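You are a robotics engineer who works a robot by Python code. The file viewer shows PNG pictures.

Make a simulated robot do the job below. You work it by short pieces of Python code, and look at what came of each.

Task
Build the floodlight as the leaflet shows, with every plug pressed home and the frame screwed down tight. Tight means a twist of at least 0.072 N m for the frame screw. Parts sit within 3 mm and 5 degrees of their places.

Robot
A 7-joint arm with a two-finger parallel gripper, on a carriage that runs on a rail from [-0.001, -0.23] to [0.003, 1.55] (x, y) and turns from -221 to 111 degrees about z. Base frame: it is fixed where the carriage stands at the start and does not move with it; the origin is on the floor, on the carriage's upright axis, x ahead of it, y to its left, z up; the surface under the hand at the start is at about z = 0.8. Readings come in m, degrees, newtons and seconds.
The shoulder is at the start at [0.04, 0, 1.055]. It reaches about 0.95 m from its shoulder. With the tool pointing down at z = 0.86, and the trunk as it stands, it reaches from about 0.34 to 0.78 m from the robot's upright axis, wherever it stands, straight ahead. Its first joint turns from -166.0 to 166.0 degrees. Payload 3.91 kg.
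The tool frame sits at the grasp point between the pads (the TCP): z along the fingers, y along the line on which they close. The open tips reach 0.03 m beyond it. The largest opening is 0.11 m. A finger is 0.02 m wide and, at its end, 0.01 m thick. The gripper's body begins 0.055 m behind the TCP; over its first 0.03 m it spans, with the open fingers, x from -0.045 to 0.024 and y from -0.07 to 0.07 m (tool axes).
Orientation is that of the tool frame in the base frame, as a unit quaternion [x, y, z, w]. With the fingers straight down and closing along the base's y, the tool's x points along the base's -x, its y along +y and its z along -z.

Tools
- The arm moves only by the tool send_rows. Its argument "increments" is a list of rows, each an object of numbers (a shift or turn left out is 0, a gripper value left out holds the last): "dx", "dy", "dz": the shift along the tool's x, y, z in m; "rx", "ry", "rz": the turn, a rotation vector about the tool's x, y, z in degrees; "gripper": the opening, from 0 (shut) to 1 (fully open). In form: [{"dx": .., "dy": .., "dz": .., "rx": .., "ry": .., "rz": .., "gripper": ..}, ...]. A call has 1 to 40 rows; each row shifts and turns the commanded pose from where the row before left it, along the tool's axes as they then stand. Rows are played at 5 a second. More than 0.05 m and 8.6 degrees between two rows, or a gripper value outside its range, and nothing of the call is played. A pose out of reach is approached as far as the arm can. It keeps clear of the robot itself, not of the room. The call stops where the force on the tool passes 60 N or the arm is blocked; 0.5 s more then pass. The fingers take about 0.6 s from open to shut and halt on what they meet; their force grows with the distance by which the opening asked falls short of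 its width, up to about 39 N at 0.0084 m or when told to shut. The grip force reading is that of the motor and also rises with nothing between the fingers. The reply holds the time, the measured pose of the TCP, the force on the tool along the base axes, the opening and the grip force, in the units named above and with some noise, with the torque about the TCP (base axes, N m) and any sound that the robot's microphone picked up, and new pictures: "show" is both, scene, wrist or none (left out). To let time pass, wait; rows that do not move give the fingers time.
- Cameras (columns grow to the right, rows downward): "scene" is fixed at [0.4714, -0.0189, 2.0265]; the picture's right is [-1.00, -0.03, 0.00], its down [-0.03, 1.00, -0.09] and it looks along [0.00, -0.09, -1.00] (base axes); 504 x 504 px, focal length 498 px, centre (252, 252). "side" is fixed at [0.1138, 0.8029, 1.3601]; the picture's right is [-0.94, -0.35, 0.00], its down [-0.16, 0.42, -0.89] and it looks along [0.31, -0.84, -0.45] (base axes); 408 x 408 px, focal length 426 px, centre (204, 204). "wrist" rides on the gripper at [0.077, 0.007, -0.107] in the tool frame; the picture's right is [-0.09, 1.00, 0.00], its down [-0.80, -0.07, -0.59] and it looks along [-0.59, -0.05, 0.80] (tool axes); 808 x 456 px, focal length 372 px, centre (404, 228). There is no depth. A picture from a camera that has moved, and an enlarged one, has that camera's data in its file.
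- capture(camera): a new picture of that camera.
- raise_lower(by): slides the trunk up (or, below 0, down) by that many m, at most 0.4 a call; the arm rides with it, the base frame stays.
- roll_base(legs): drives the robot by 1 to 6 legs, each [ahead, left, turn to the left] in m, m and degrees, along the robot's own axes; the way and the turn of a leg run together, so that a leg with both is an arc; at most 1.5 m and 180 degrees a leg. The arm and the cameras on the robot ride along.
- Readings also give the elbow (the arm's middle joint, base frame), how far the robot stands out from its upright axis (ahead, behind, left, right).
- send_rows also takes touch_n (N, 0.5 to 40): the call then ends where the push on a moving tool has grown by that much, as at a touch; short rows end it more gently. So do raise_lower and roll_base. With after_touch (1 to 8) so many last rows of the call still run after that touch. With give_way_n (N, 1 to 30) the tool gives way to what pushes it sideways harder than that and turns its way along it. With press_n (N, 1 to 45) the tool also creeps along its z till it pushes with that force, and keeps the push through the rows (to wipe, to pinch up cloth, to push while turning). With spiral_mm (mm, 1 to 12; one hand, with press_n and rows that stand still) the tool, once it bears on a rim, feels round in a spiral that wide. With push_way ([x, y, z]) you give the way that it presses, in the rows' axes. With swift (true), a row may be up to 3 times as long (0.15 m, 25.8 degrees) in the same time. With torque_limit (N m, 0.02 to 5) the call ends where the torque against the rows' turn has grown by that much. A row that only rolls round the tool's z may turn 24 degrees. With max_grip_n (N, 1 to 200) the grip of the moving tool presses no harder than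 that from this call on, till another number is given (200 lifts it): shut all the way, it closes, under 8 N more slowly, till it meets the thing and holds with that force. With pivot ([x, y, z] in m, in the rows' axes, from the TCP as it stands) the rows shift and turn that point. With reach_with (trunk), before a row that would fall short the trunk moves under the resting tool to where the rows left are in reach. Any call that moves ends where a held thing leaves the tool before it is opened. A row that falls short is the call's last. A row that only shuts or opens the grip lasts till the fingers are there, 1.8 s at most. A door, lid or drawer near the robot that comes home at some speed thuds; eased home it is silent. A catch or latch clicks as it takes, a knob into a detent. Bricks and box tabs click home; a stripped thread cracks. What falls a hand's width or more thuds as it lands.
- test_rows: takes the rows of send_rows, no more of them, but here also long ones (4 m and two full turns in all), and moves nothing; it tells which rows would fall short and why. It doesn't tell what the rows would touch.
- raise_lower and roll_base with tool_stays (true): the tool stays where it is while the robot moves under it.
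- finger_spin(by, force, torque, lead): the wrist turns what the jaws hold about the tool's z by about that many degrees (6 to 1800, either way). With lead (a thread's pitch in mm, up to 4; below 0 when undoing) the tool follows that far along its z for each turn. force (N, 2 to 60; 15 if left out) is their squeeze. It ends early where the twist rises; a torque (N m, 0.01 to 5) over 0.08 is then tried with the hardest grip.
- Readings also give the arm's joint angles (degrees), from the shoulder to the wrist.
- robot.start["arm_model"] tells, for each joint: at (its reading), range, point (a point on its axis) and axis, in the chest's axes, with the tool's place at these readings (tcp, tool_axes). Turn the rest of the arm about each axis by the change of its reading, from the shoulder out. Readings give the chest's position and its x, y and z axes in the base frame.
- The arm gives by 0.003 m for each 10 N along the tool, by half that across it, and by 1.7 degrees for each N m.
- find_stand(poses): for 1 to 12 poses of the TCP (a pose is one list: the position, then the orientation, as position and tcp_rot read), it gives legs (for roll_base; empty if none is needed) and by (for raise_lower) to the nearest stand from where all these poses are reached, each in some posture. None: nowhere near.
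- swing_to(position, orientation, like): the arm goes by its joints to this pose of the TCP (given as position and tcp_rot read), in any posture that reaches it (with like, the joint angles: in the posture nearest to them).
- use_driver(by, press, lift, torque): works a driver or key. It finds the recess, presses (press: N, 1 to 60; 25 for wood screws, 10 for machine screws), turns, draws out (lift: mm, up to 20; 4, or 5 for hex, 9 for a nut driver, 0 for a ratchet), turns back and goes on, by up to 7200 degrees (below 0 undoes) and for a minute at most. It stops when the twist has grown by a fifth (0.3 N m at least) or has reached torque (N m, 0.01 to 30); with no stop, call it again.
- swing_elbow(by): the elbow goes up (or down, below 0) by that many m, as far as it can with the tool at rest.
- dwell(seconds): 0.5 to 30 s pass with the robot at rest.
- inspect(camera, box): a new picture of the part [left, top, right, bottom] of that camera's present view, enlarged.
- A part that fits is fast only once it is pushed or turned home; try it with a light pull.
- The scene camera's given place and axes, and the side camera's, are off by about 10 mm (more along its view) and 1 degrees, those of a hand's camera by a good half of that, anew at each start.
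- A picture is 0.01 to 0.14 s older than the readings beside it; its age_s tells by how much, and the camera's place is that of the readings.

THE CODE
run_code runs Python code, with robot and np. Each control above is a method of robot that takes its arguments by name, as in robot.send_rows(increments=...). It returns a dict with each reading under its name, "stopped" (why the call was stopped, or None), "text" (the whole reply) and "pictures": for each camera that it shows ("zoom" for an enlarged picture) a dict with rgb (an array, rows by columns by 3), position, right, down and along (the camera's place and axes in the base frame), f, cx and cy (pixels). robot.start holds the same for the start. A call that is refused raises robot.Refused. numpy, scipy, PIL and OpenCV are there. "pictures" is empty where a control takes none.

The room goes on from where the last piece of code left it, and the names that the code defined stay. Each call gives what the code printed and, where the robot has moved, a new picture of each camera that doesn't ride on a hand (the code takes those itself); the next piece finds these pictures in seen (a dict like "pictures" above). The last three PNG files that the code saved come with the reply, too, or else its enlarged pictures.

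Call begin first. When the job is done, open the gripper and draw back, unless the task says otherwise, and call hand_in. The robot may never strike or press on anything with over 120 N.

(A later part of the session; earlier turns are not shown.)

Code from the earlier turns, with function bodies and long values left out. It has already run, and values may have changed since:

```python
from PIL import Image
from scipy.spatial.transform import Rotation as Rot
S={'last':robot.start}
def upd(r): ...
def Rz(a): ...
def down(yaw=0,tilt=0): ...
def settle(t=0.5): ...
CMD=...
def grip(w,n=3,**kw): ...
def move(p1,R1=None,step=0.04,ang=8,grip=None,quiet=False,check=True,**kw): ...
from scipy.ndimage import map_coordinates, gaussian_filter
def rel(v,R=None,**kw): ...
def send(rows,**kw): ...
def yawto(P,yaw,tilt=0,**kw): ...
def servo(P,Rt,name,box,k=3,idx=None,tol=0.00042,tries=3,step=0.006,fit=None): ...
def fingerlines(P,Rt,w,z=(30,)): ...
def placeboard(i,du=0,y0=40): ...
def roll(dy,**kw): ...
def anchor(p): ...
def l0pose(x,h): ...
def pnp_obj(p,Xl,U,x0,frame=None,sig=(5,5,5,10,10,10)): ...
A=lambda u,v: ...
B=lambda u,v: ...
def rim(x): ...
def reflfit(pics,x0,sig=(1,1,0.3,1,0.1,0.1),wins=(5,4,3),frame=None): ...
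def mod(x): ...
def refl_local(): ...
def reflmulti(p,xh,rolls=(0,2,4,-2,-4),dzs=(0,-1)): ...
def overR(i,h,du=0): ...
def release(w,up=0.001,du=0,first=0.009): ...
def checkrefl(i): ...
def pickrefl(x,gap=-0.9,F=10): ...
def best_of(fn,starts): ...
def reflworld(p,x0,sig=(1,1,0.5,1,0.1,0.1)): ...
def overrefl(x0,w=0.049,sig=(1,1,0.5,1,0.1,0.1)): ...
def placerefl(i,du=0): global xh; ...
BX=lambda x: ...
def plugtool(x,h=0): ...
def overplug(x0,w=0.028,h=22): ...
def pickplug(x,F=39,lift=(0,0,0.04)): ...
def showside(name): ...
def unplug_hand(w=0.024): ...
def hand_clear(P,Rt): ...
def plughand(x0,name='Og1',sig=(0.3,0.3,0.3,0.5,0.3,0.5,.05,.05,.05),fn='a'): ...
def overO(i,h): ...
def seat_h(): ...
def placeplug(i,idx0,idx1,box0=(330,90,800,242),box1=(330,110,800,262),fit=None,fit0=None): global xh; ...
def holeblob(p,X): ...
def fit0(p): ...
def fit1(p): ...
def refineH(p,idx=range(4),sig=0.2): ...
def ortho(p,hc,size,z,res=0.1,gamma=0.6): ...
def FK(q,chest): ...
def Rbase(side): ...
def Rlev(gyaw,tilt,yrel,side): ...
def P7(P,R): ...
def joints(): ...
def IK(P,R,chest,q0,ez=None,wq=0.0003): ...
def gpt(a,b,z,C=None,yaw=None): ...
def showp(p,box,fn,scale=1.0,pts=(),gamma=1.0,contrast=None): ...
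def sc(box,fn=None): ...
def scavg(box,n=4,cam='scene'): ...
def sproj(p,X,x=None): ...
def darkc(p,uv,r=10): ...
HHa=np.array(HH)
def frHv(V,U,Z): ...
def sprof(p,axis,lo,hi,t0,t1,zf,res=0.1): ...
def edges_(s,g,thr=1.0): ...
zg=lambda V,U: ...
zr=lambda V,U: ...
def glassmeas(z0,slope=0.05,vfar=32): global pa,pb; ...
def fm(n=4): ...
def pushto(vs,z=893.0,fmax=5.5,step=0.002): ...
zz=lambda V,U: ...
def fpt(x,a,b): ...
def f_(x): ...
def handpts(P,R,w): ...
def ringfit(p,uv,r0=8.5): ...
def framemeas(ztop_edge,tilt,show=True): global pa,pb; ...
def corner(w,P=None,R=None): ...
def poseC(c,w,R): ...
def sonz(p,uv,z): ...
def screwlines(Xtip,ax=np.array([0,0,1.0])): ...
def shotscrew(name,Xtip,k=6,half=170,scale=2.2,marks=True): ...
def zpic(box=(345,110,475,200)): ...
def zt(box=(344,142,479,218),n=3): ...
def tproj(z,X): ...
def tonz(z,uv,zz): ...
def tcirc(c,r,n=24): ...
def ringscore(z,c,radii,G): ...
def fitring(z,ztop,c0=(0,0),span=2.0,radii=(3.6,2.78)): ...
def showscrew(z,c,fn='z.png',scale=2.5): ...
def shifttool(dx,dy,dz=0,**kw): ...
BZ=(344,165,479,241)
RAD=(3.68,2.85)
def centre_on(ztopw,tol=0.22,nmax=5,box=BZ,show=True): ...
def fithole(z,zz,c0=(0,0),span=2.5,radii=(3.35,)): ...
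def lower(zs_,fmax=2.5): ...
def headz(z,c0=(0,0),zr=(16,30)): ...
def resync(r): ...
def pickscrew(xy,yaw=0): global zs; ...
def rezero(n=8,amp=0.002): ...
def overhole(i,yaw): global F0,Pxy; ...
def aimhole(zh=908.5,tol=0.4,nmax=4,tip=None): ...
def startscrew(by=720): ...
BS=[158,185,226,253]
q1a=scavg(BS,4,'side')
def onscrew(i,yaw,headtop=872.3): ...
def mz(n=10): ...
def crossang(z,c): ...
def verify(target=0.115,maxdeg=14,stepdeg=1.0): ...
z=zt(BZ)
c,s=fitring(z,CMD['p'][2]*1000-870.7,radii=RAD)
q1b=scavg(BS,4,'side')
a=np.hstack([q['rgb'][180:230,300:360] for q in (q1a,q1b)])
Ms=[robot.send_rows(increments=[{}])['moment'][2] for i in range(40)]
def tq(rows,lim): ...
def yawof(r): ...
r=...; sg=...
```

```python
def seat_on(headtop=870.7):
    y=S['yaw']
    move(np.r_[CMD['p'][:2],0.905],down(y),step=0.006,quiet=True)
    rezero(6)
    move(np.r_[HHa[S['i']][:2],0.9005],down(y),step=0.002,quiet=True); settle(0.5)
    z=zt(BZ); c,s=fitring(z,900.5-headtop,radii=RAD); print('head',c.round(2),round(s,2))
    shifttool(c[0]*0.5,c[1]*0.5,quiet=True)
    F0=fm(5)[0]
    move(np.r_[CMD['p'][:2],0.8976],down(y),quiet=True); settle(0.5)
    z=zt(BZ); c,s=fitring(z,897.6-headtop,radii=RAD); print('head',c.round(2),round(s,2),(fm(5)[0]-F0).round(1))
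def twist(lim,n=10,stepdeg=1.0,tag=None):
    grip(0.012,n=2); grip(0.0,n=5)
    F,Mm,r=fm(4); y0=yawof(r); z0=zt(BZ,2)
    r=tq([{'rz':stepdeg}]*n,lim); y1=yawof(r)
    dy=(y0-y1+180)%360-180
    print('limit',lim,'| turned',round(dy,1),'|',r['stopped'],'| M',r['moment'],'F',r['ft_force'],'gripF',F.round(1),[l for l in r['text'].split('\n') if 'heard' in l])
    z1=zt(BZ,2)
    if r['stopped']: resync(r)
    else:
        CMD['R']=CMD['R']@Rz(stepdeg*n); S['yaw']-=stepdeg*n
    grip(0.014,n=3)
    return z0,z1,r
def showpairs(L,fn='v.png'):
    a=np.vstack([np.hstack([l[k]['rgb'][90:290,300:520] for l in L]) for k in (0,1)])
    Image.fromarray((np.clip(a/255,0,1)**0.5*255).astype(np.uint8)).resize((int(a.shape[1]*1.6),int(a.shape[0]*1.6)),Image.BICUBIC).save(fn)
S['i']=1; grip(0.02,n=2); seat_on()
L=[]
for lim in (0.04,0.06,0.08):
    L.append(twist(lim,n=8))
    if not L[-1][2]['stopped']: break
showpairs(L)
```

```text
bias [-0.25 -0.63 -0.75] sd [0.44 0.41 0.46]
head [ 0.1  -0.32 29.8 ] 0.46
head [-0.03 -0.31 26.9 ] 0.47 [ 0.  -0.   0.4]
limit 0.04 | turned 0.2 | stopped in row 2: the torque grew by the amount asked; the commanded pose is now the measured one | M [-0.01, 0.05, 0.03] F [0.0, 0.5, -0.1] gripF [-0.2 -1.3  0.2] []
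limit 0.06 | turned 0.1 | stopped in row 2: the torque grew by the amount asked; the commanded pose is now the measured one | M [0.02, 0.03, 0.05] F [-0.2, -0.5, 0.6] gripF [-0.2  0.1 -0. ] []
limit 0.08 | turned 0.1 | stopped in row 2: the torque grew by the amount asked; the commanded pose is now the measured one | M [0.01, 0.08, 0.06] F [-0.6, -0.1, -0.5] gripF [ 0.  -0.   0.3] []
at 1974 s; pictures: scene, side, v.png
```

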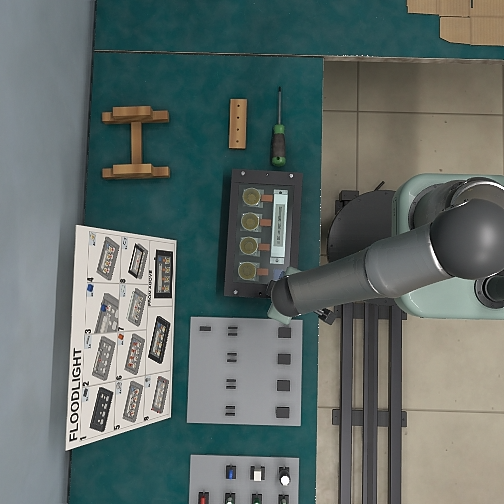

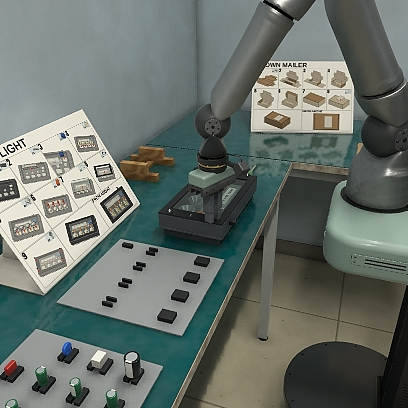

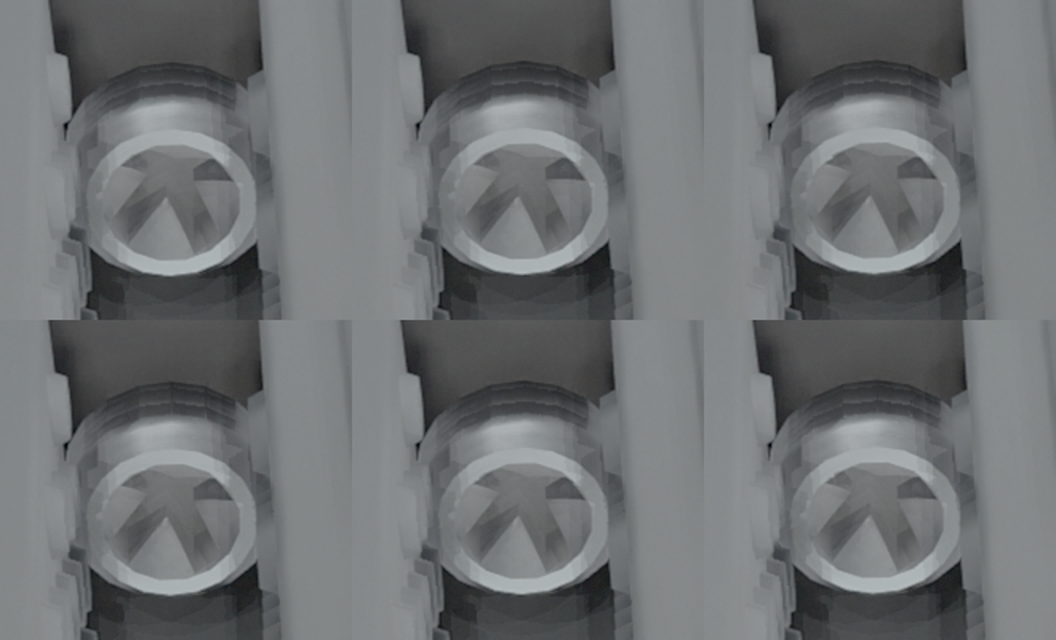

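```python
L=[]
for lim in (0.10,0.12):
    L.append(twist(lim,n=4))
    if not L[-1][2]['stopped']: break
showpairs(L)
```

```text
limit 0.1 | turned 0.6 | stopped in row 2: the torque grew by the amount asked; the commanded pose is now the measured one | M [0.04, 0.0, -0.04] F [-0.4, 0.1, -0.1] gripF [-0.   0.   0.1] []
limit 0.12 | turned 1.2 | stopped in row 3: the torque grew by the amount asked; the commanded pose is now the measured one | M [0.01, 0.04, -0.06] F [0.4, 0.4, 0.0] gripF [-0.  -0.1  0.5] []
at 1984 s; pictures: scene, side, v.png
```

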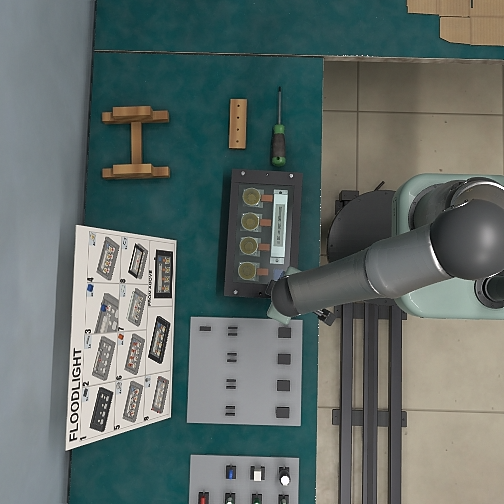

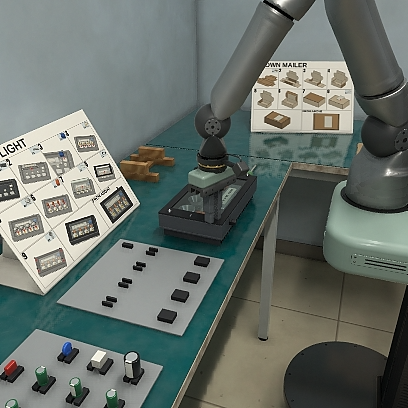

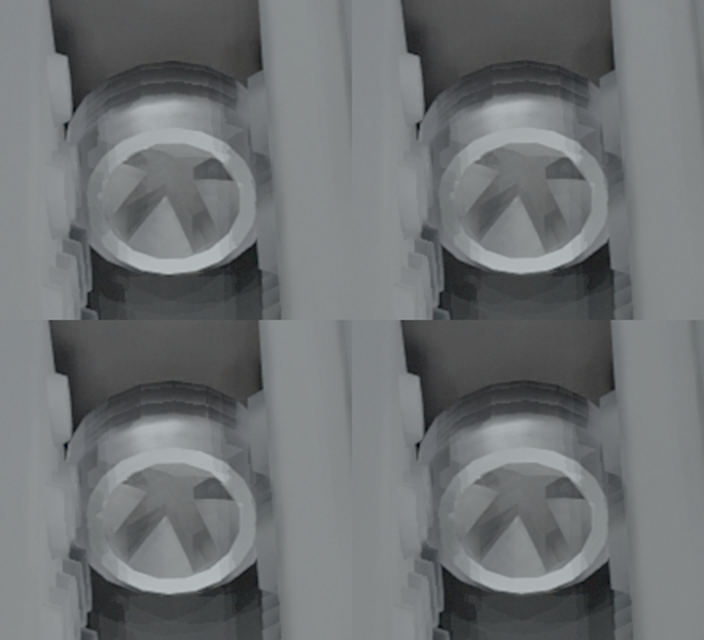

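```python
S['i']=2
c=onscrew(2,80)
L=[twist(0.04,n=8)]
showpairs(L)
```

```text
q [19.1, 27.1, 8.0, 112.4, -5.8, 40.9, -87.7] elbow [0.2373, -0.2621, 1.3826] wrist [ 0.498 -0.302  1.134] base [0.0005, -0.1956, -0.1] chest [0.0006, -0.2004, 1.0609]
[(np.float64(898.5), np.float64(-0.1)), (np.float64(898.0), np.float64(-0.1)), (np.float64(897.5), np.float64(-0.2)), (np.float64(897.0), np.float64(0.5)), (np.float64(896.5), np.float64(2.2)), (np.float64(896.0), np.float64(2.3)), (np.float64(895.5), np.float64(2.6))]
touch at 896.29
head [-0.25  0.28 27.7 ] 0.42
head [-0.03  0.28 25.3 ] 0.42 F [ 0.  -0.1  0. ]
limit 0.04 | turned 7.7 | None | M [0.01, 0.04, 0.0] F [-0.2, -0.6, -0.1] gripF [ 0.1  0.  -0.2] []
at 2013 s; pictures: scene, side, z.png, v.png
```

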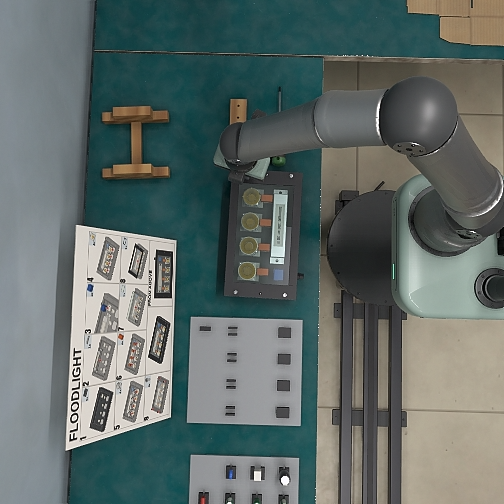

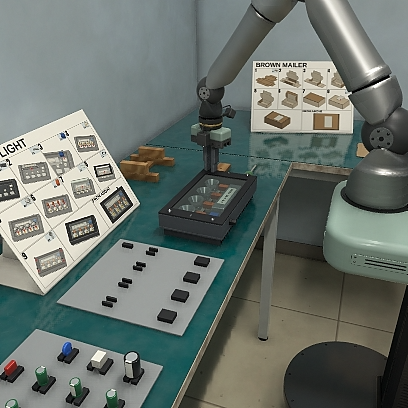

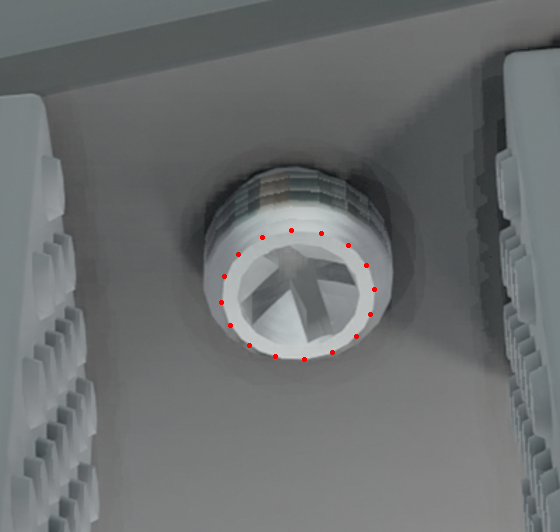

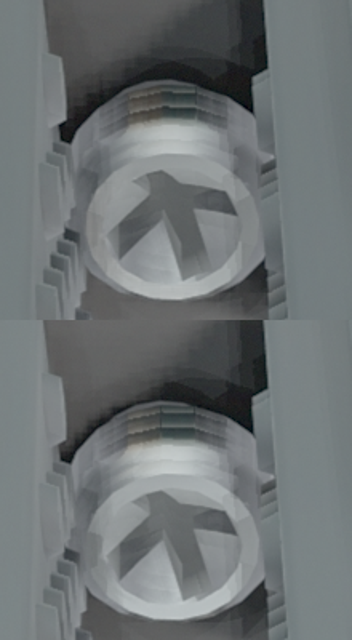

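```python
def spin_down():
    r=robot.finger_spin(by=1080,force=15,torque=0.11,lead=0.1); print(r['text'].split('chest axes')[1][54:], r['position'], r['joint angles'])
    print('yaw',resync(r)); return r
def checktight(lims=(0.08,0.10,0.12),n=5):
    z=zt(BZ); c,s=fitring(z,CMD['p'][2]*1000-870.7,radii=RAD); print('head',c.round(2),round(s,2))
    L=[]
    for lim in lims:
        L.append(twist(lim,n=n))
        if not L[-1][2]['stopped']: break
    showpairs(L); return L
shifttool(0,0.15,-0.6,quiet=True)
spin_down()
L=checktight()
```

```text
fingers rolled: 731.0
strokes: 7
stopped: it turns too hard, or the strokes slip, at about 0.10 N m [0.4953, -0.3028, 0.8971] [-16.3, 35.5, -36.2, 113.6, 31.5, 40.9, 91.3]
yaw -130.60975042645362
head [-0.28 -0.06 26.4 ] 0.46
limit 0.08 | turned 0.6 | stopped in row 3: the torque grew by the amount asked; the commanded pose is now the measured one | M [-0.01, 0.02, -0.01] F [0.4, -0.1, 0.1] gripF [0.1 0.  0. ] []
limit 0.1 | turned 4.7 | None | M [-0.09, -0.01, 0.06] F [-0.3, 0.4, 0.4] gripF [ 0.   0.2 -0.1] []
at 2075 s; pictures: scene, side, v.png
```

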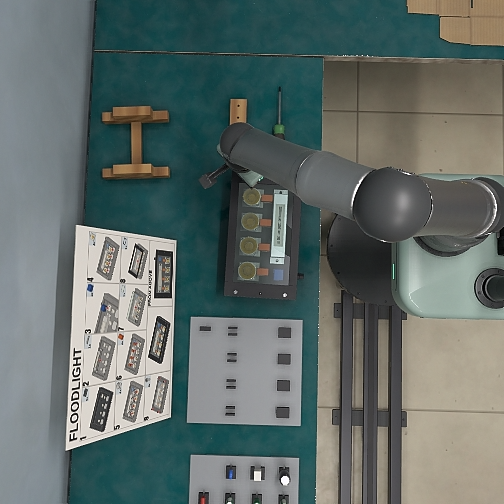

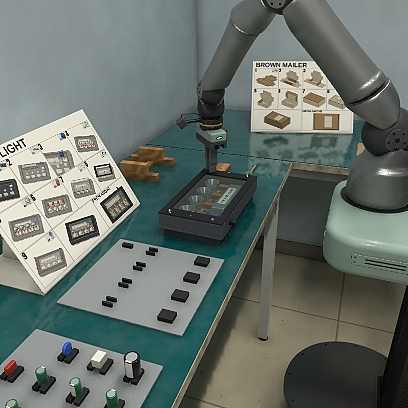

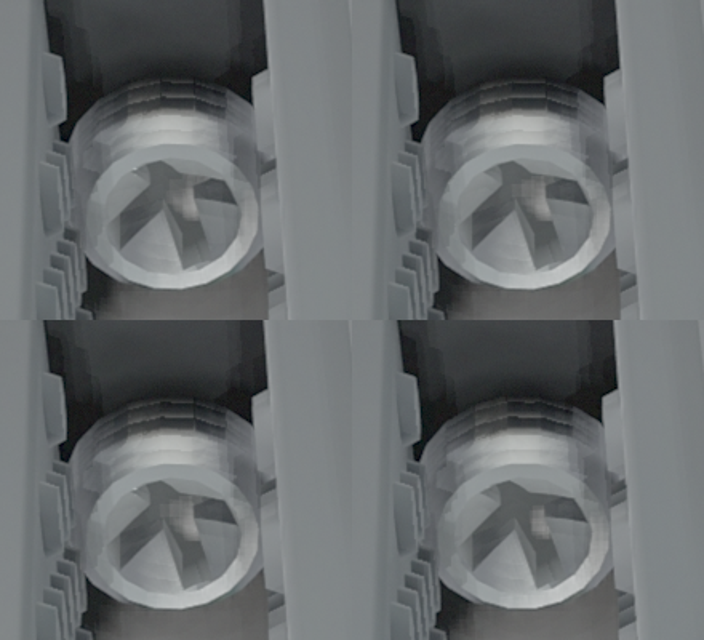

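```python
L=[]
for k_ in range(3):
    L.append(twist(0.11,n=12))
    if L[-1][2]['stopped']: break
showpairs(L)
```

```text
limit 0.11 | turned 11.6 | None | M [-0.06, 0.02, 0.13] F [-1.1, 1.6, 2.8] gripF [-0.1  0.2 -0. ] []
limit 0.11 | turned 12.0 | None | M [-0.04, 0.0, 0.08] F [0.1, 0.7, 0.2] gripF [-0.  -0.  -0.1] []
limit 0.11 | turned 11.9 | None | M [-0.03, -0.01, 0.07] F [-0.3, 1.6, 0.7] gripF [ 0.1  0.  -0.2] []
at 2101 s; pictures: scene, side, v.png
```

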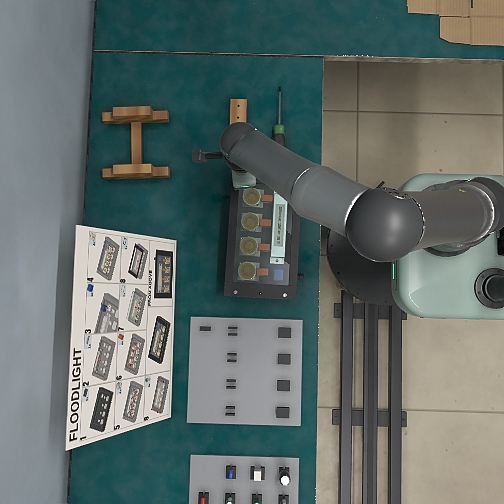

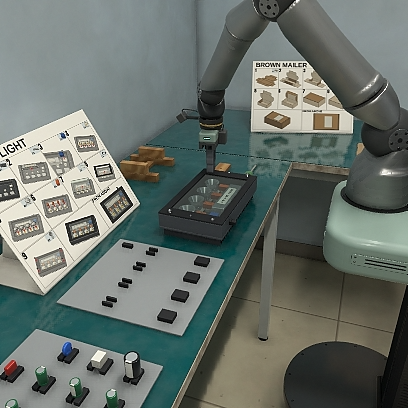

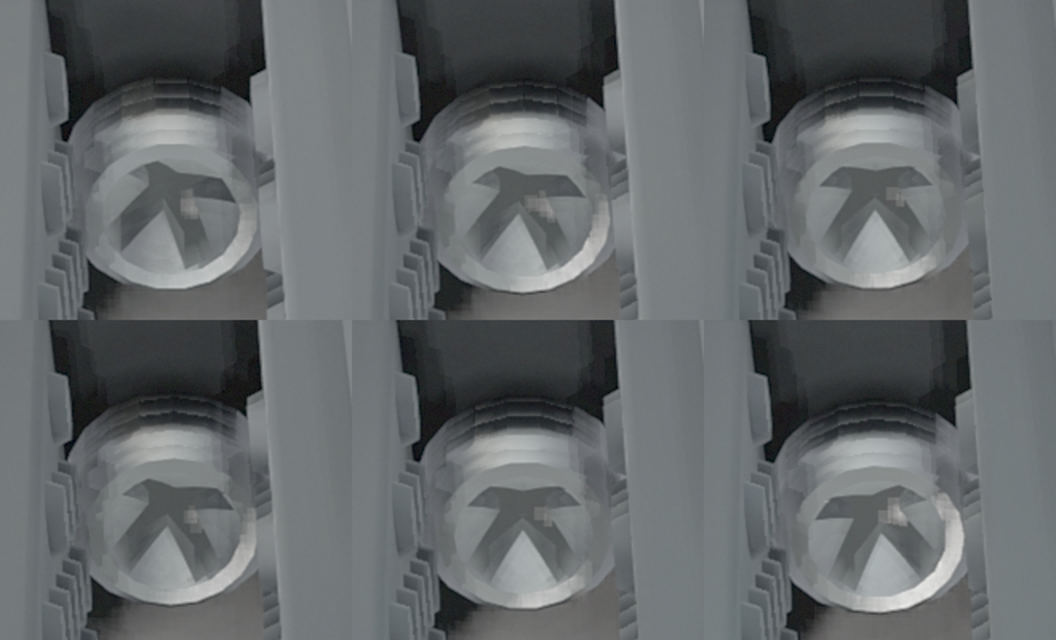

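```python
def twist(lim,n=10,stepdeg=1.0,tag=None):
    grip(0.012,n=2); grip(0.0,n=5)
    F,Mm,r=fm(4); y0=yawof(r); z0=zt(BZ,2); w0=r['grip_width']; f0=r['finger_force']
    r=tq([{'rz':stepdeg}]*n,lim); y1=yawof(r)
    dy=(y0-y1+180)%360-180
    print('limit',lim,'| turned',round(dy,1),'|',(r['stopped'] or 'ran on')[:18],'| Mz',r['moment'][2],'F',r['ft_force'],'w',w0,r['grip_width'],'ff',f0,[l for l in r['text'].split('\n') if 'heard' in l])
    z1=zt(BZ,2)
    if r['stopped']: resync(r)
    else:
        CMD['R']=CMD['R']@Rz(stepdeg*n); S['yaw']-=stepdeg*n
    grip(0.014,n=3)
    return z0,z1,r
def onscrew(i,yaw,headtop=872.3,gap=1.0):
    S['i']=i
    grip(0.020,n=2)
    if CMD['p'][2]<0.929: move(np.r_[CMD['p'][:2],0.93],CMD['R'],step=0.01,quiet=True)
    yawto(np.r_[HHa[i][:2],0.93],yaw,quiet=True); joints()
    move(np.r_[HHa[i][:2],0.905],down(yaw),step=0.006,quiet=True); rezero(6)
    move(np.r_[HHa[i][:2],0.900],down(yaw),step=0.002,quiet=True)
    F0=fm(5)[0]; P_=CMD['p'].copy(); zs_=[]
    for z_ in np.arange(898.5,893,-0.4):
        move(np.r_[P_[:2],z_/1000],CMD['R'],quiet=True); f=fm(4)[0][2]-F0[2]; zs_.append((round(float(z_),1),round(float(f),1)))
        if f>1.2: break
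    print(zs_)
    zc=z_+f/3.3
    CMD['p'][2]+= (896.5-zc)/1000; CMD['vp']=0.01; print('touch at',round(zc,2))
    move(np.r_[CMD['p'][:2],0.9000],CMD['R'],quiet=True); settle(0.5)
    z=zt(BZ); c,s=fitring(z,900.0-headtop,radii=RAD); print('head',c.round(2),round(s,2))
    shifttool(c[0]*0.5,c[1]*0.5,quiet=True)
    move(np.r_[CMD['p'][:2],(896.5+gap)/1000],CMD['R'],quiet=True); settle(0.5)
    z=zt(BZ); c,s=fitring(z,896.5+gap-headtop,radii=RAD); print('head',c.round(2),round(s,2), 'F',(fm(5)[0]-F0).round(1))
    return c
c=onscrew(2,0,870.7,0.7)
L=[]
for lim in (0.09,0.10,0.11,0.12):
    L.append(twist(lim,n=6))
    if not L[-1][2]['stopped']: break
showpairs(L)
```

```text
q [6.6, 26.7, -7.3, 112.8, 4.7, 40.5, -16.4] elbow [0.2427, -0.2302, 1.3839] wrist [ 0.496 -0.302  1.136] base [0.0005, -0.1956, -0.1] chest [0.0006, -0.2004, 1.0609]
bias [0.35 0.29 0.06] sd [0.42 0.6  0.62]
[(898.5, -0.3), (898.1, 0.1), (897.7, 0.3), (897.3, -0.1), (896.9, 0.2), (896.5, 1.5)]
touch at 896.97
head [-0.88  0.88 29.3 ] 0.47
head [ 0.6  -0.12 26.5 ] 0.46 F [-0.2  0.1 -0.1]
limit 0.09 | turned 5.0 | stopped in row 6:  | Mz 0.0 F [0.2, 0.2, 0.1] w 0.0073 0.0072 ff 38.9 []
limit 0.1 | turned 5.6 | ran on | Mz 0.1 F [0.2, -1.1, 0.4] w 0.007 0.007 ff 38.9 []
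at 2141 s; pictures: scene, side, v.png
```

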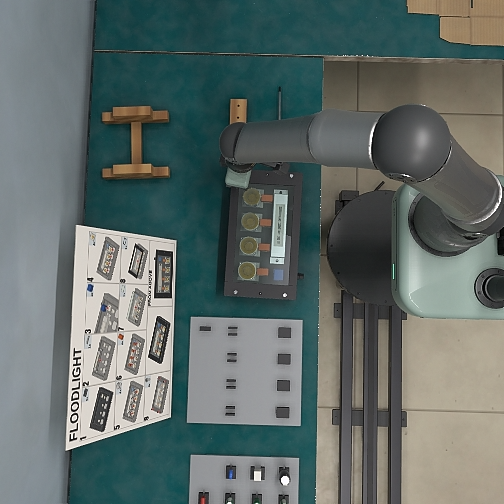

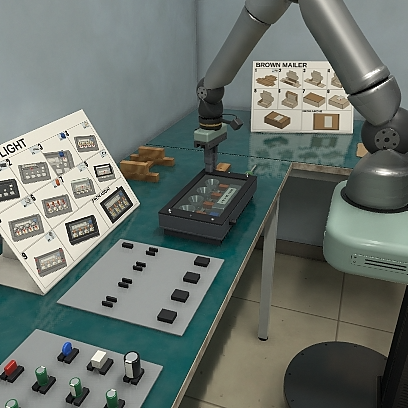

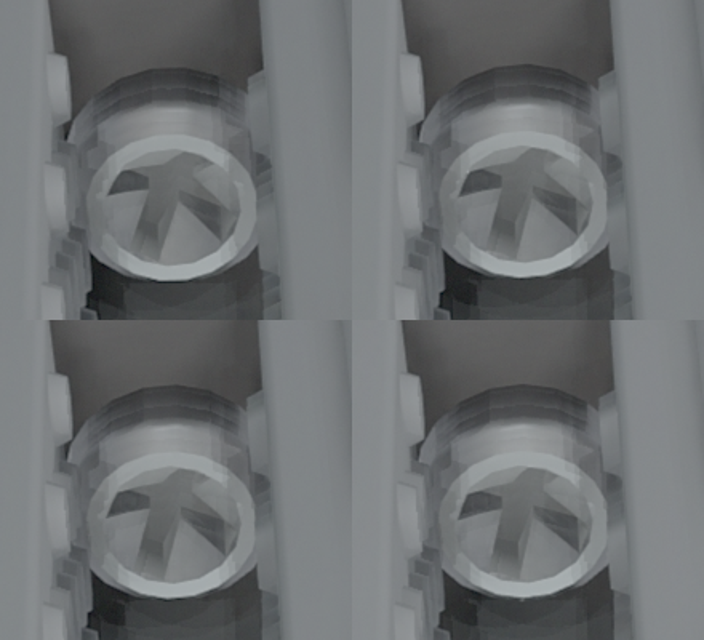

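```python
c=onscrew(0,75,872.3,1.2)
r=robot.finger_spin(by=480,force=15,torque=0.05,lead=0.1); print(r['text'].split('chest axes')[1][54:], r['position'], r['joint angles'])
print('yaw',resync(r))
c=onscrew(0,110,871.2,1.0)
grip(0.012,n=2); grip(0.0,n=5)
y0=yawof(fm(3)[2])
r=tq([{'rz':2.0}]*40,0.02); y1=yawof(r); print(r['stopped'],(y0-y1)%360,r['moment'],r['ft_force'])
if r['stopped']: resync(r)
else: CMD['R']=CMD['R']@Rz(80); S['yaw']-=80
```

```text
q [25.1, 14.8, 9.5, 133.1, -4.1, 32.3, -87.4] elbow [0.1625, -0.2518, 1.4196] wrist [ 0.383 -0.301  1.135] base [0.0005, -0.1956, -0.1] chest [0.0006, -0.2004, 1.0609]
bias [ 0.24 -0.16 -0.97] sd [0.47 0.83 0.44]
[(898.5, -0.1), (898.1, -0.1), (897.7, -0.2), (897.3, -0.3), (896.9, -0.1), (896.5, 1.0), (896.1, 1.1), (895.7, 3.3)]
touch at 896.69
head [ 0.38  0.25 27.7 ] 0.4
head [ 0.25 -0.75 25.4 ] 0.41 F [ 0.1 -0.6 -0.2]
fingers rolled: 480.0
strokes: 3 [0.3843, -0.2983, 0.8978] [-36.7, 34.5, -61.3, 134.1, 51.1, 39.6, 161.7]
yaw -224.9220676692765
q [17.9, 14.7, 1.9, 133.1, -0.2, 32.2, -125.8] elbow [0.1678, -0.2403, 1.4209] wrist [ 0.383 -0.3    1.135] base [0.0005, -0.1956, -0.1] chest [0.0006, -0.2004, 1.0611]
bias [-0.35  0.82 -0.05] sd [0.67 0.43 0.41]
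[(898.5, -0.3), (898.1, -0.3), (897.7, -0.2), (897.3, -0.1), (896.9, 1.5)]
touch at 897.37
head [ 0.03 -0.4  28.8 ] 0.49
head [-0.06 -0.38 26.3 ] 0.49 F [ 0.   0.4 -0.4]
None 79.77346132694187 [0.0, 0.01, 0.0] [-1.0, -0.1, -0.7]
at 2226 s; pictures: scene, side, 3630_zoom.png, 3631_zoom.png, 3632_zoom.png
```

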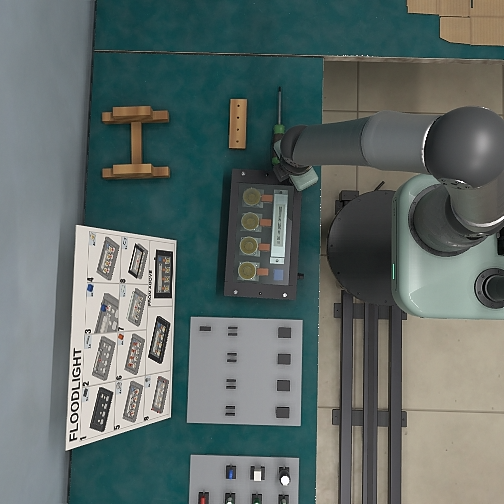

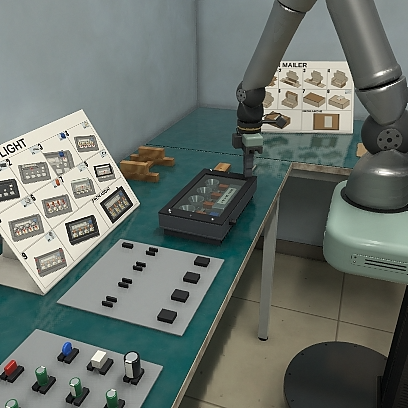

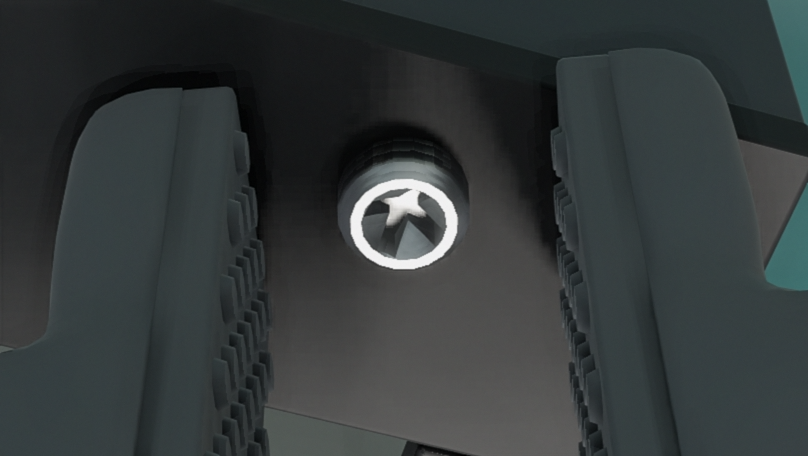

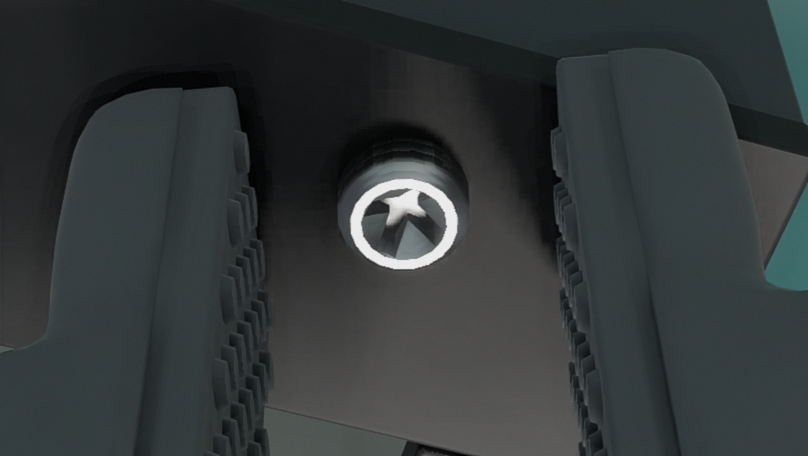

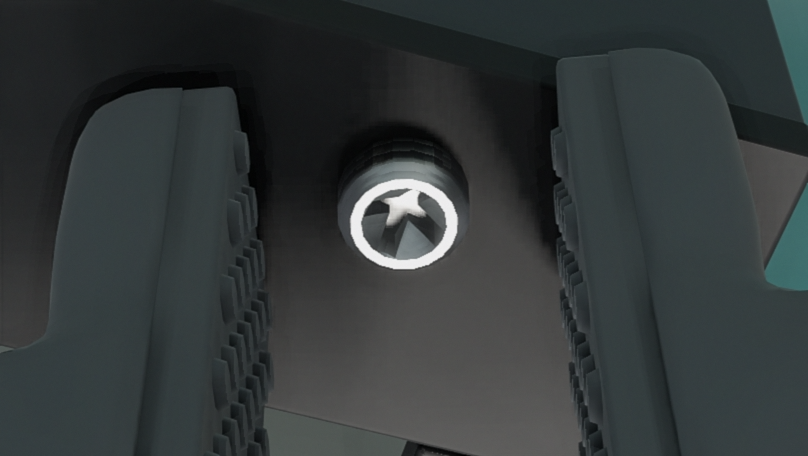

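```python
def run_to(lim,stepdeg,n,regrip=True):
    if regrip:
        grip(0.013,n=3); grip(0.0,n=5)
    y0=yawof(fm(3)[2]); z0=zt(BZ,2)
    r=tq([{'rz':stepdeg}]*n,lim); dy=(y0-yawof(r)+180)%360-180
    z1=zt(BZ,2)
    if r['stopped']: 
        p_=CMD['p'].copy(); resync(r); CMD['p']=p_
    else: CMD['R']=CMD['R']@Rz(stepdeg*n); S['yaw']-=stepdeg*n
    print('limit',lim,'turned',round(dy,1),(r['stopped'] or 'ran on')[:18],'Mz',r['moment'][2],'F',r['ft_force'],'q7',r['joint angles'][6],[l for l in r['text'].split('\n') if 'heard' in l])
    return z0,z1,r,dy
L=[]
for k_ in range(2):
    o=run_to(0.02,2.0,40)
    if o[2]['stopped']: break
if o[2]['stopped']:
    for lim in (0.03,0.045,0.06,0.075):
        L.append(run_to(lim,1.0,30))
        if not L[-1][2]['stopped']: break
    showpairs(L)
```

```text
limit 0.02 turned 80.1 ran on Mz 0.03 F [-2.7, 2.2, -0.4] q7 5.9 []
limit 0.02 turned 76.1 stopped in row 39: Mz -0.04 F [-0.4, -0.6, -0.2] q7 67.5 []
limit 0.03 turned 3.9 stopped in row 5:  Mz 0.01 F [0.3, 0.0, -0.4] q7 70.7 []
limit 0.045 turned 18.0 stopped in row 19: Mz 0.01 F [0.4, -0.1, -0.3] q7 85.3 []
limit 0.06 turned 29.8 ran on Mz 0.07 F [-0.4, 0.0, 0.3] q7 110.3 []
at 2281 s; pictures: scene, side, v.png
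```

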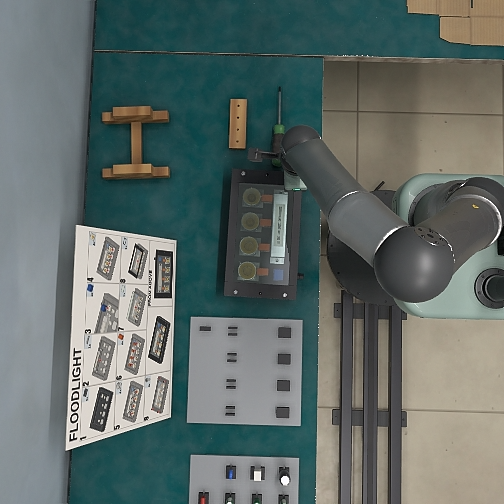

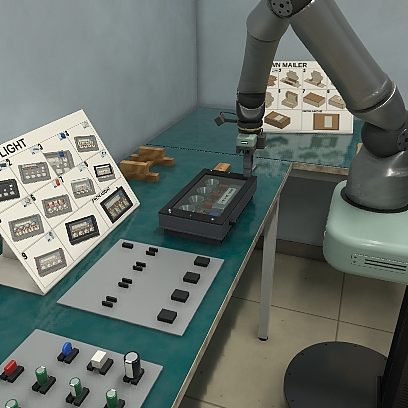

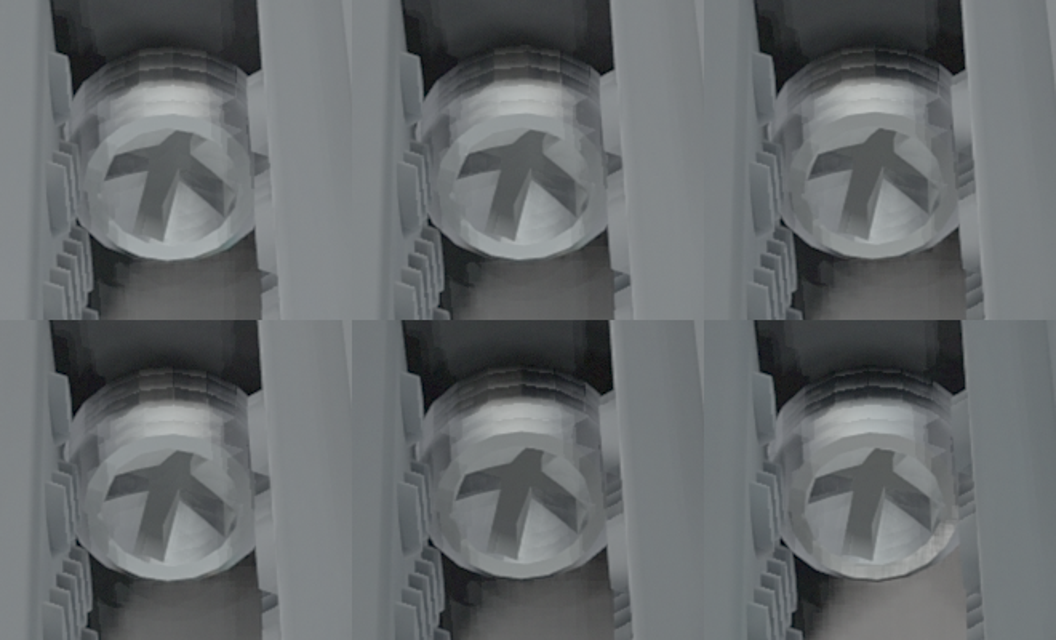

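```python
def relrot(z0,z1,ztop=26.6):
    P=[]
    for z in (z0,z1):
        c,s=fitring(z,ztop,radii=RAD,span=1.5)
        G=np.log(gaussian_filter(z['rgb'].mean(2),0.8)+10); a=np.radians(np.arange(0,360,0.5)); pr=[]
        for r_ in (2.2,2.35,2.5,2.65):
            uv=tproj(z,c+np.c_[r_*np.cos(a),r_*np.sin(a),0*a]); v_=map_coordinates(G,[uv[:,1],uv[:,0]],order=1)
            v_=gaussian_filter(v_,3,order=1,mode='wrap'); pr.append(np.clip(v_,-0.02,0.02))
        P.append(np.array(pr))
    sh=np.arange(-84,25); sc_=[(P[0]*np.roll(P[1],-k,1)).sum() for k in sh]
    return sh[int(np.argmax(sc_))]*0.5
print([relrot(l[0],l[1]) for l in L])
cum=51.7
c=onscrew(0,100,870.7,0.8)
L=[]
for lim in (0.06,0.075,0.09,0.10,0.11):
    for k_ in range(2):
        o=run_to(lim,1.0,20); sl=relrot(o[0],o[1]); cum+=o[3]+sl; L.append(o)
        print('     slip',sl,'cum',round(cum,1))
        if o[2]['stopped']: break
    if not o[2]['stopped']: break
showpairs(L[-4:])
```

```text
[np.float64(0.0), np.float64(-2.5), np.float64(-3.5)]
q [8.8, 14.8, -8.1, 133.0, 4.0, 32.5, -120.0] elbow [0.172, -0.2268, 1.4198] wrist [ 0.384 -0.3    1.135] base [0.0005, -0.1956, -0.1] chest [0.0006, -0.2003, 1.0609]
bias [-0.96 -0.97  0.26] sd [0.51 0.49 0.43]
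[(898.5, -0.4), (898.1, -0.2), (897.7, -0.1), (897.3, -0.1), (896.9, -0.0), (896.5, 1.1), (896.1, 0.7), (895.7, 0.8), (895.3, 2.9)]
touch at 896.17
head [ 0.03  0.25 29.3 ] 0.49
head [-0.18  0.1  26.6 ] 0.49 F [-0.2  0.4  0. ]
limit 0.06 turned 0.3 stopped in row 2:  Mz -0.03 F [-0.8, -0.4, -0.5] q7 -122.3 []
     slip -0.5 cum 51.5
limit 0.075 turned 0.7 stopped in row 3:  Mz -0.02 F [-0.5, 0.2, 0.9] q7 -121.5 []
     slip -1.5 cum 50.8
limit 0.09 turned 11.8 stopped in row 13: Mz -0.02 F [0.8, -0.2, 0.3] q7 -111.6 []
     slip -10.5 cum 52.1
limit 0.1 turned 7.6 stopped in row 9:  Mz -0.01 F [0.5, 0.5, -0.1] q7 -105.2 []
     slip -2.0 cum 57.7
limit 0.11 turned 19.7 ran on Mz 0.06 F [-0.6, -1.1, -0.5] q7 -88.5 []
     slip -16.0 cum 61.4
limit 0.11 turned 20.0 ran on Mz 0.07 F [0.0, -0.3, 0.2] q7 -71.6 []
     slip -21.0 cum 60.4
at 2358 s; pictures: scene, side, v.png
```

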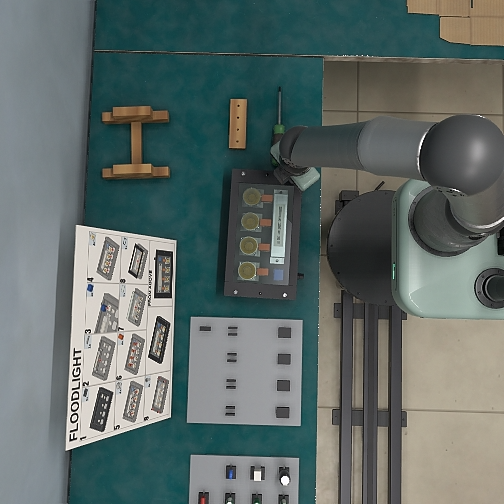

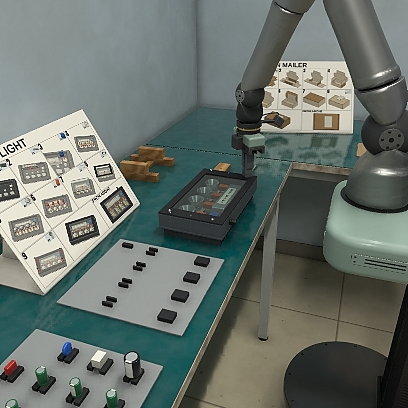

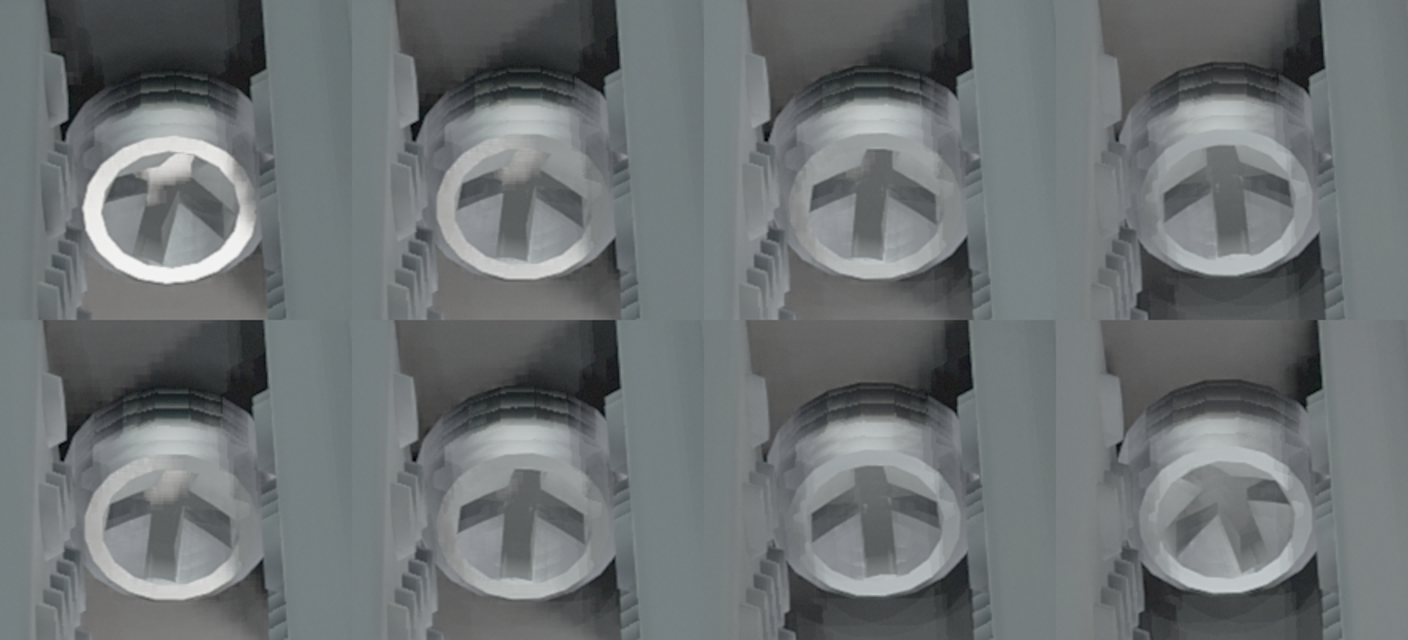

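```python
def stroke(gap,stepdeg,n,lim=0.13,y=None,quiet=False):
    y=S['yaw'] if y is None else y
    Pc=S['Pc']
    move(np.r_[Pc[:2],0.8975],down(y),quiet=True,ang=8); S['yaw']=y; settle(0.5)
    za=zt(BZ,2)
    move(np.r_[Pc[:2],(896.5+gap)/1000],down(y),quiet=True)
    grip(0.012,n=2); grip(0.0,n=5); F,Mm,r=fm(3); w0=r['grip_width']; y0=yawof(r)
    r=tq([{'rz':stepdeg}]*n,lim); dy=(y0-yawof(r)+180)%360-180; Mz=r['moment'][2]; stp=r['stopped']
    hd=[l for l in r['text'].split('\n') if 'heard' in l]
    if stp: 
        p_=CMD['p'].copy(); resync(r); CMD['p']=0.5*(p_+CMD['p'])
    else: CMD['R']=CMD['R']@Rz(stepdeg*n); S['yaw']-=stepdeg*n
    grip(0.016,n=3)
    move(np.r_[Pc[:2],0.8975],down(y),quiet=True,ang=8); S['yaw']=y; settle(0.5)
    zb=zt(BZ,2); adv=relrot2(za,zb)
    print('gap',gap,'speed',stepdeg*5,'w',w0,'F',F.round(1),'turned',round(dy,1),'STOP' if stp else 'ran','Mz',Mz,'advance',adv,hd)
    return za,zb,adv,stp
def relrot2(z0,z1,ztop=26.8):
    P=[]
    for z in (z0,z1):
        c,s=fitring(z,ztop,radii=RAD,span=1.5)
        G=np.log(gaussian_filter(z['rgb'].mean(2),0.8)+10); a=np.radians(np.arange(0,360,0.5)); pr=[]
        for r_ in (2.2,2.35,2.5,2.65):
            uv=tproj(z,c+np.c_[r_*np.cos(a),r_*np.sin(a),0*a]); v_=map_coordinates(G,[uv[:,1],uv[:,0]],order=1)
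            v_=gaussian_filter(v_,3,order=1,mode='wrap'); pr.append(np.clip(v_,-0.02,0.02))
        P.append(np.array(pr))
    sh=np.arange(-30,70); sc_=[(P[0]*np.roll(P[1],-k,1)).sum() for k in sh]
    return sh[int(np.argmax(sc_))]*0.5
grip(0.016,n=2)
S['Pc']=CMD['p'].copy(); print(S['Pc'],S['yaw'])
L=[]
for gap,sd,n in ((1.0,1.0,20),(1.8,1.0,20),(0.5,1.0,20),(1.0,5.0,6),(1.0,15.0,2)):
    L.append(stroke(gap,sd,n,y=30))
showpairs(L[-4:])
```

```text
[ 0.3831 -0.2994  0.8973] 39.44970407303934
gap 1.0 speed 5.0 w 0.0076 F [ 0.   0.5 -0. ] turned 20.2 ran Mz -0.02 advance 0.0 []
gap 1.8 speed 5.0 w 0.0074 F [ 0.6 -1.5  0.3] turned 19.8 ran Mz 0.08 advance 12.5 []
gap 0.5 speed 5.0 w 0.0074 F [-0.   0.8  0.6] turned 19.5 ran Mz 0.09 advance 0.0 []
gap 1.0 speed 25.0 w 0.0077 F [-0.2  0.3  0.3] turned 30.0 ran Mz 0.09 advance 1.5 []
gap 1.0 speed 75.0 w 0.0075 F [ 0.2 -0.5  0.2] turned 30.1 ran Mz 0.13 advance 0.5 []
at 2423 s; pictures: scene, side, v.png
```

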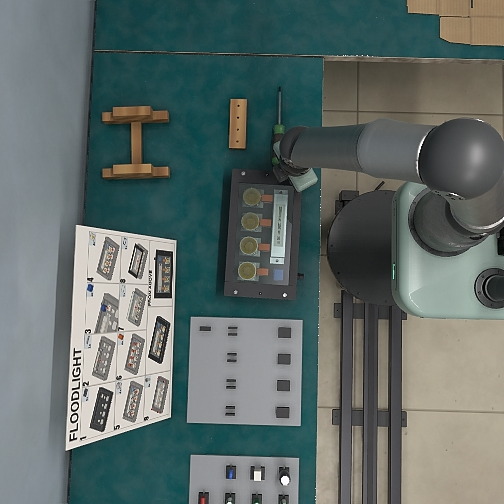

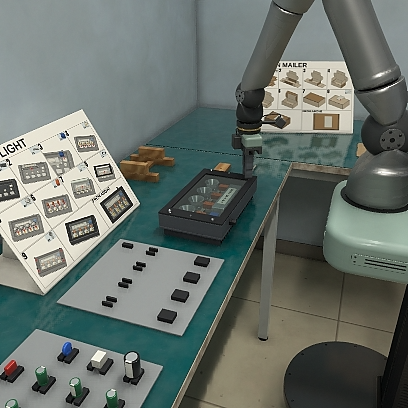

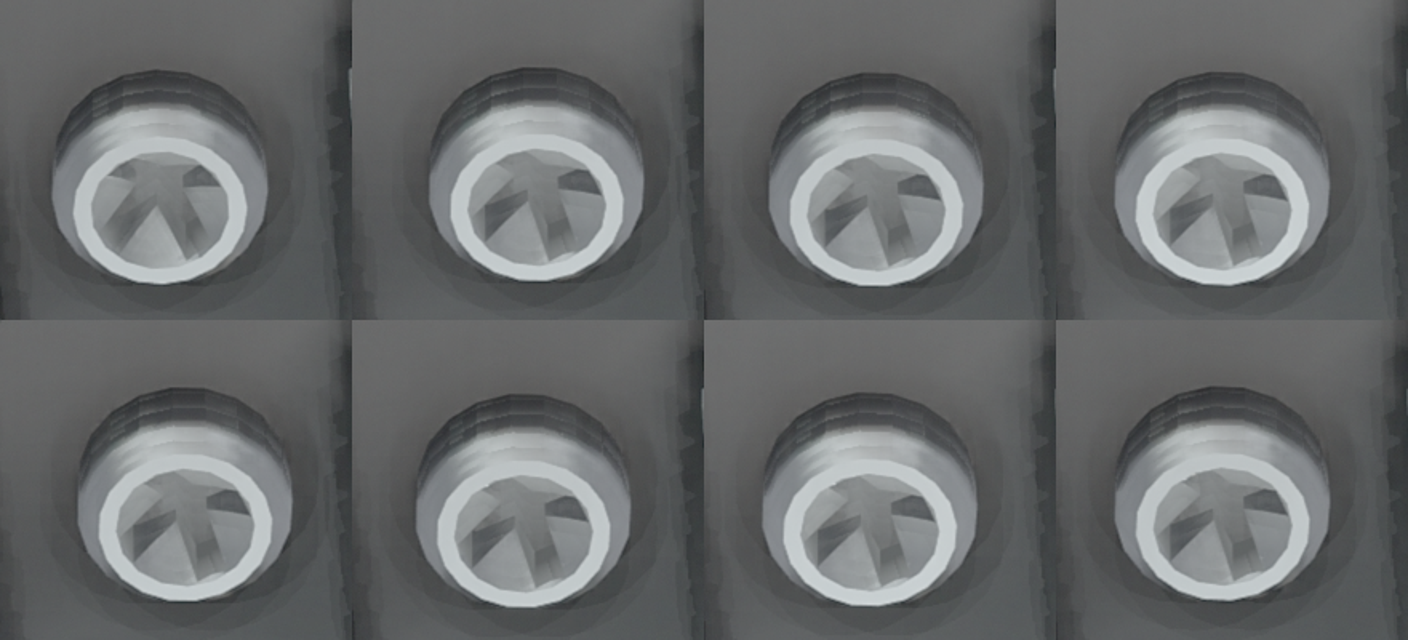

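```python
L=[]
for gap,sd,n in ((1.8,1.0,20),(2.3,1.0,20),(1.5,1.0,20),(2.0,0.5,30)):
    L.append(stroke(gap,sd,n,y=30))
showpairs(L[-4:])
```

```text
gap 1.8 speed 5.0 w 0.0071 F [-0.  -0.5  0.4] turned 9.6 STOP Mz -0.04 advance -1.0 []
gap 2.3 speed 5.0 w 0.0075 F [-0.5  0.9  0.3] turned 10.6 STOP Mz 0.02 advance -1.0 []
gap 1.5 speed 5.0 w 0.0072 F [-0.1 -0.2  0.4] turned 15.8 STOP Mz 0.03 advance 3.0 []
gap 2.0 speed 2.5 w 0.0071 F [-0.1  0.2 -0.1] turned 12.4 STOP Mz -0.07 advance 0.0 []
at 2475 s; pictures: scene, side, v.png
```

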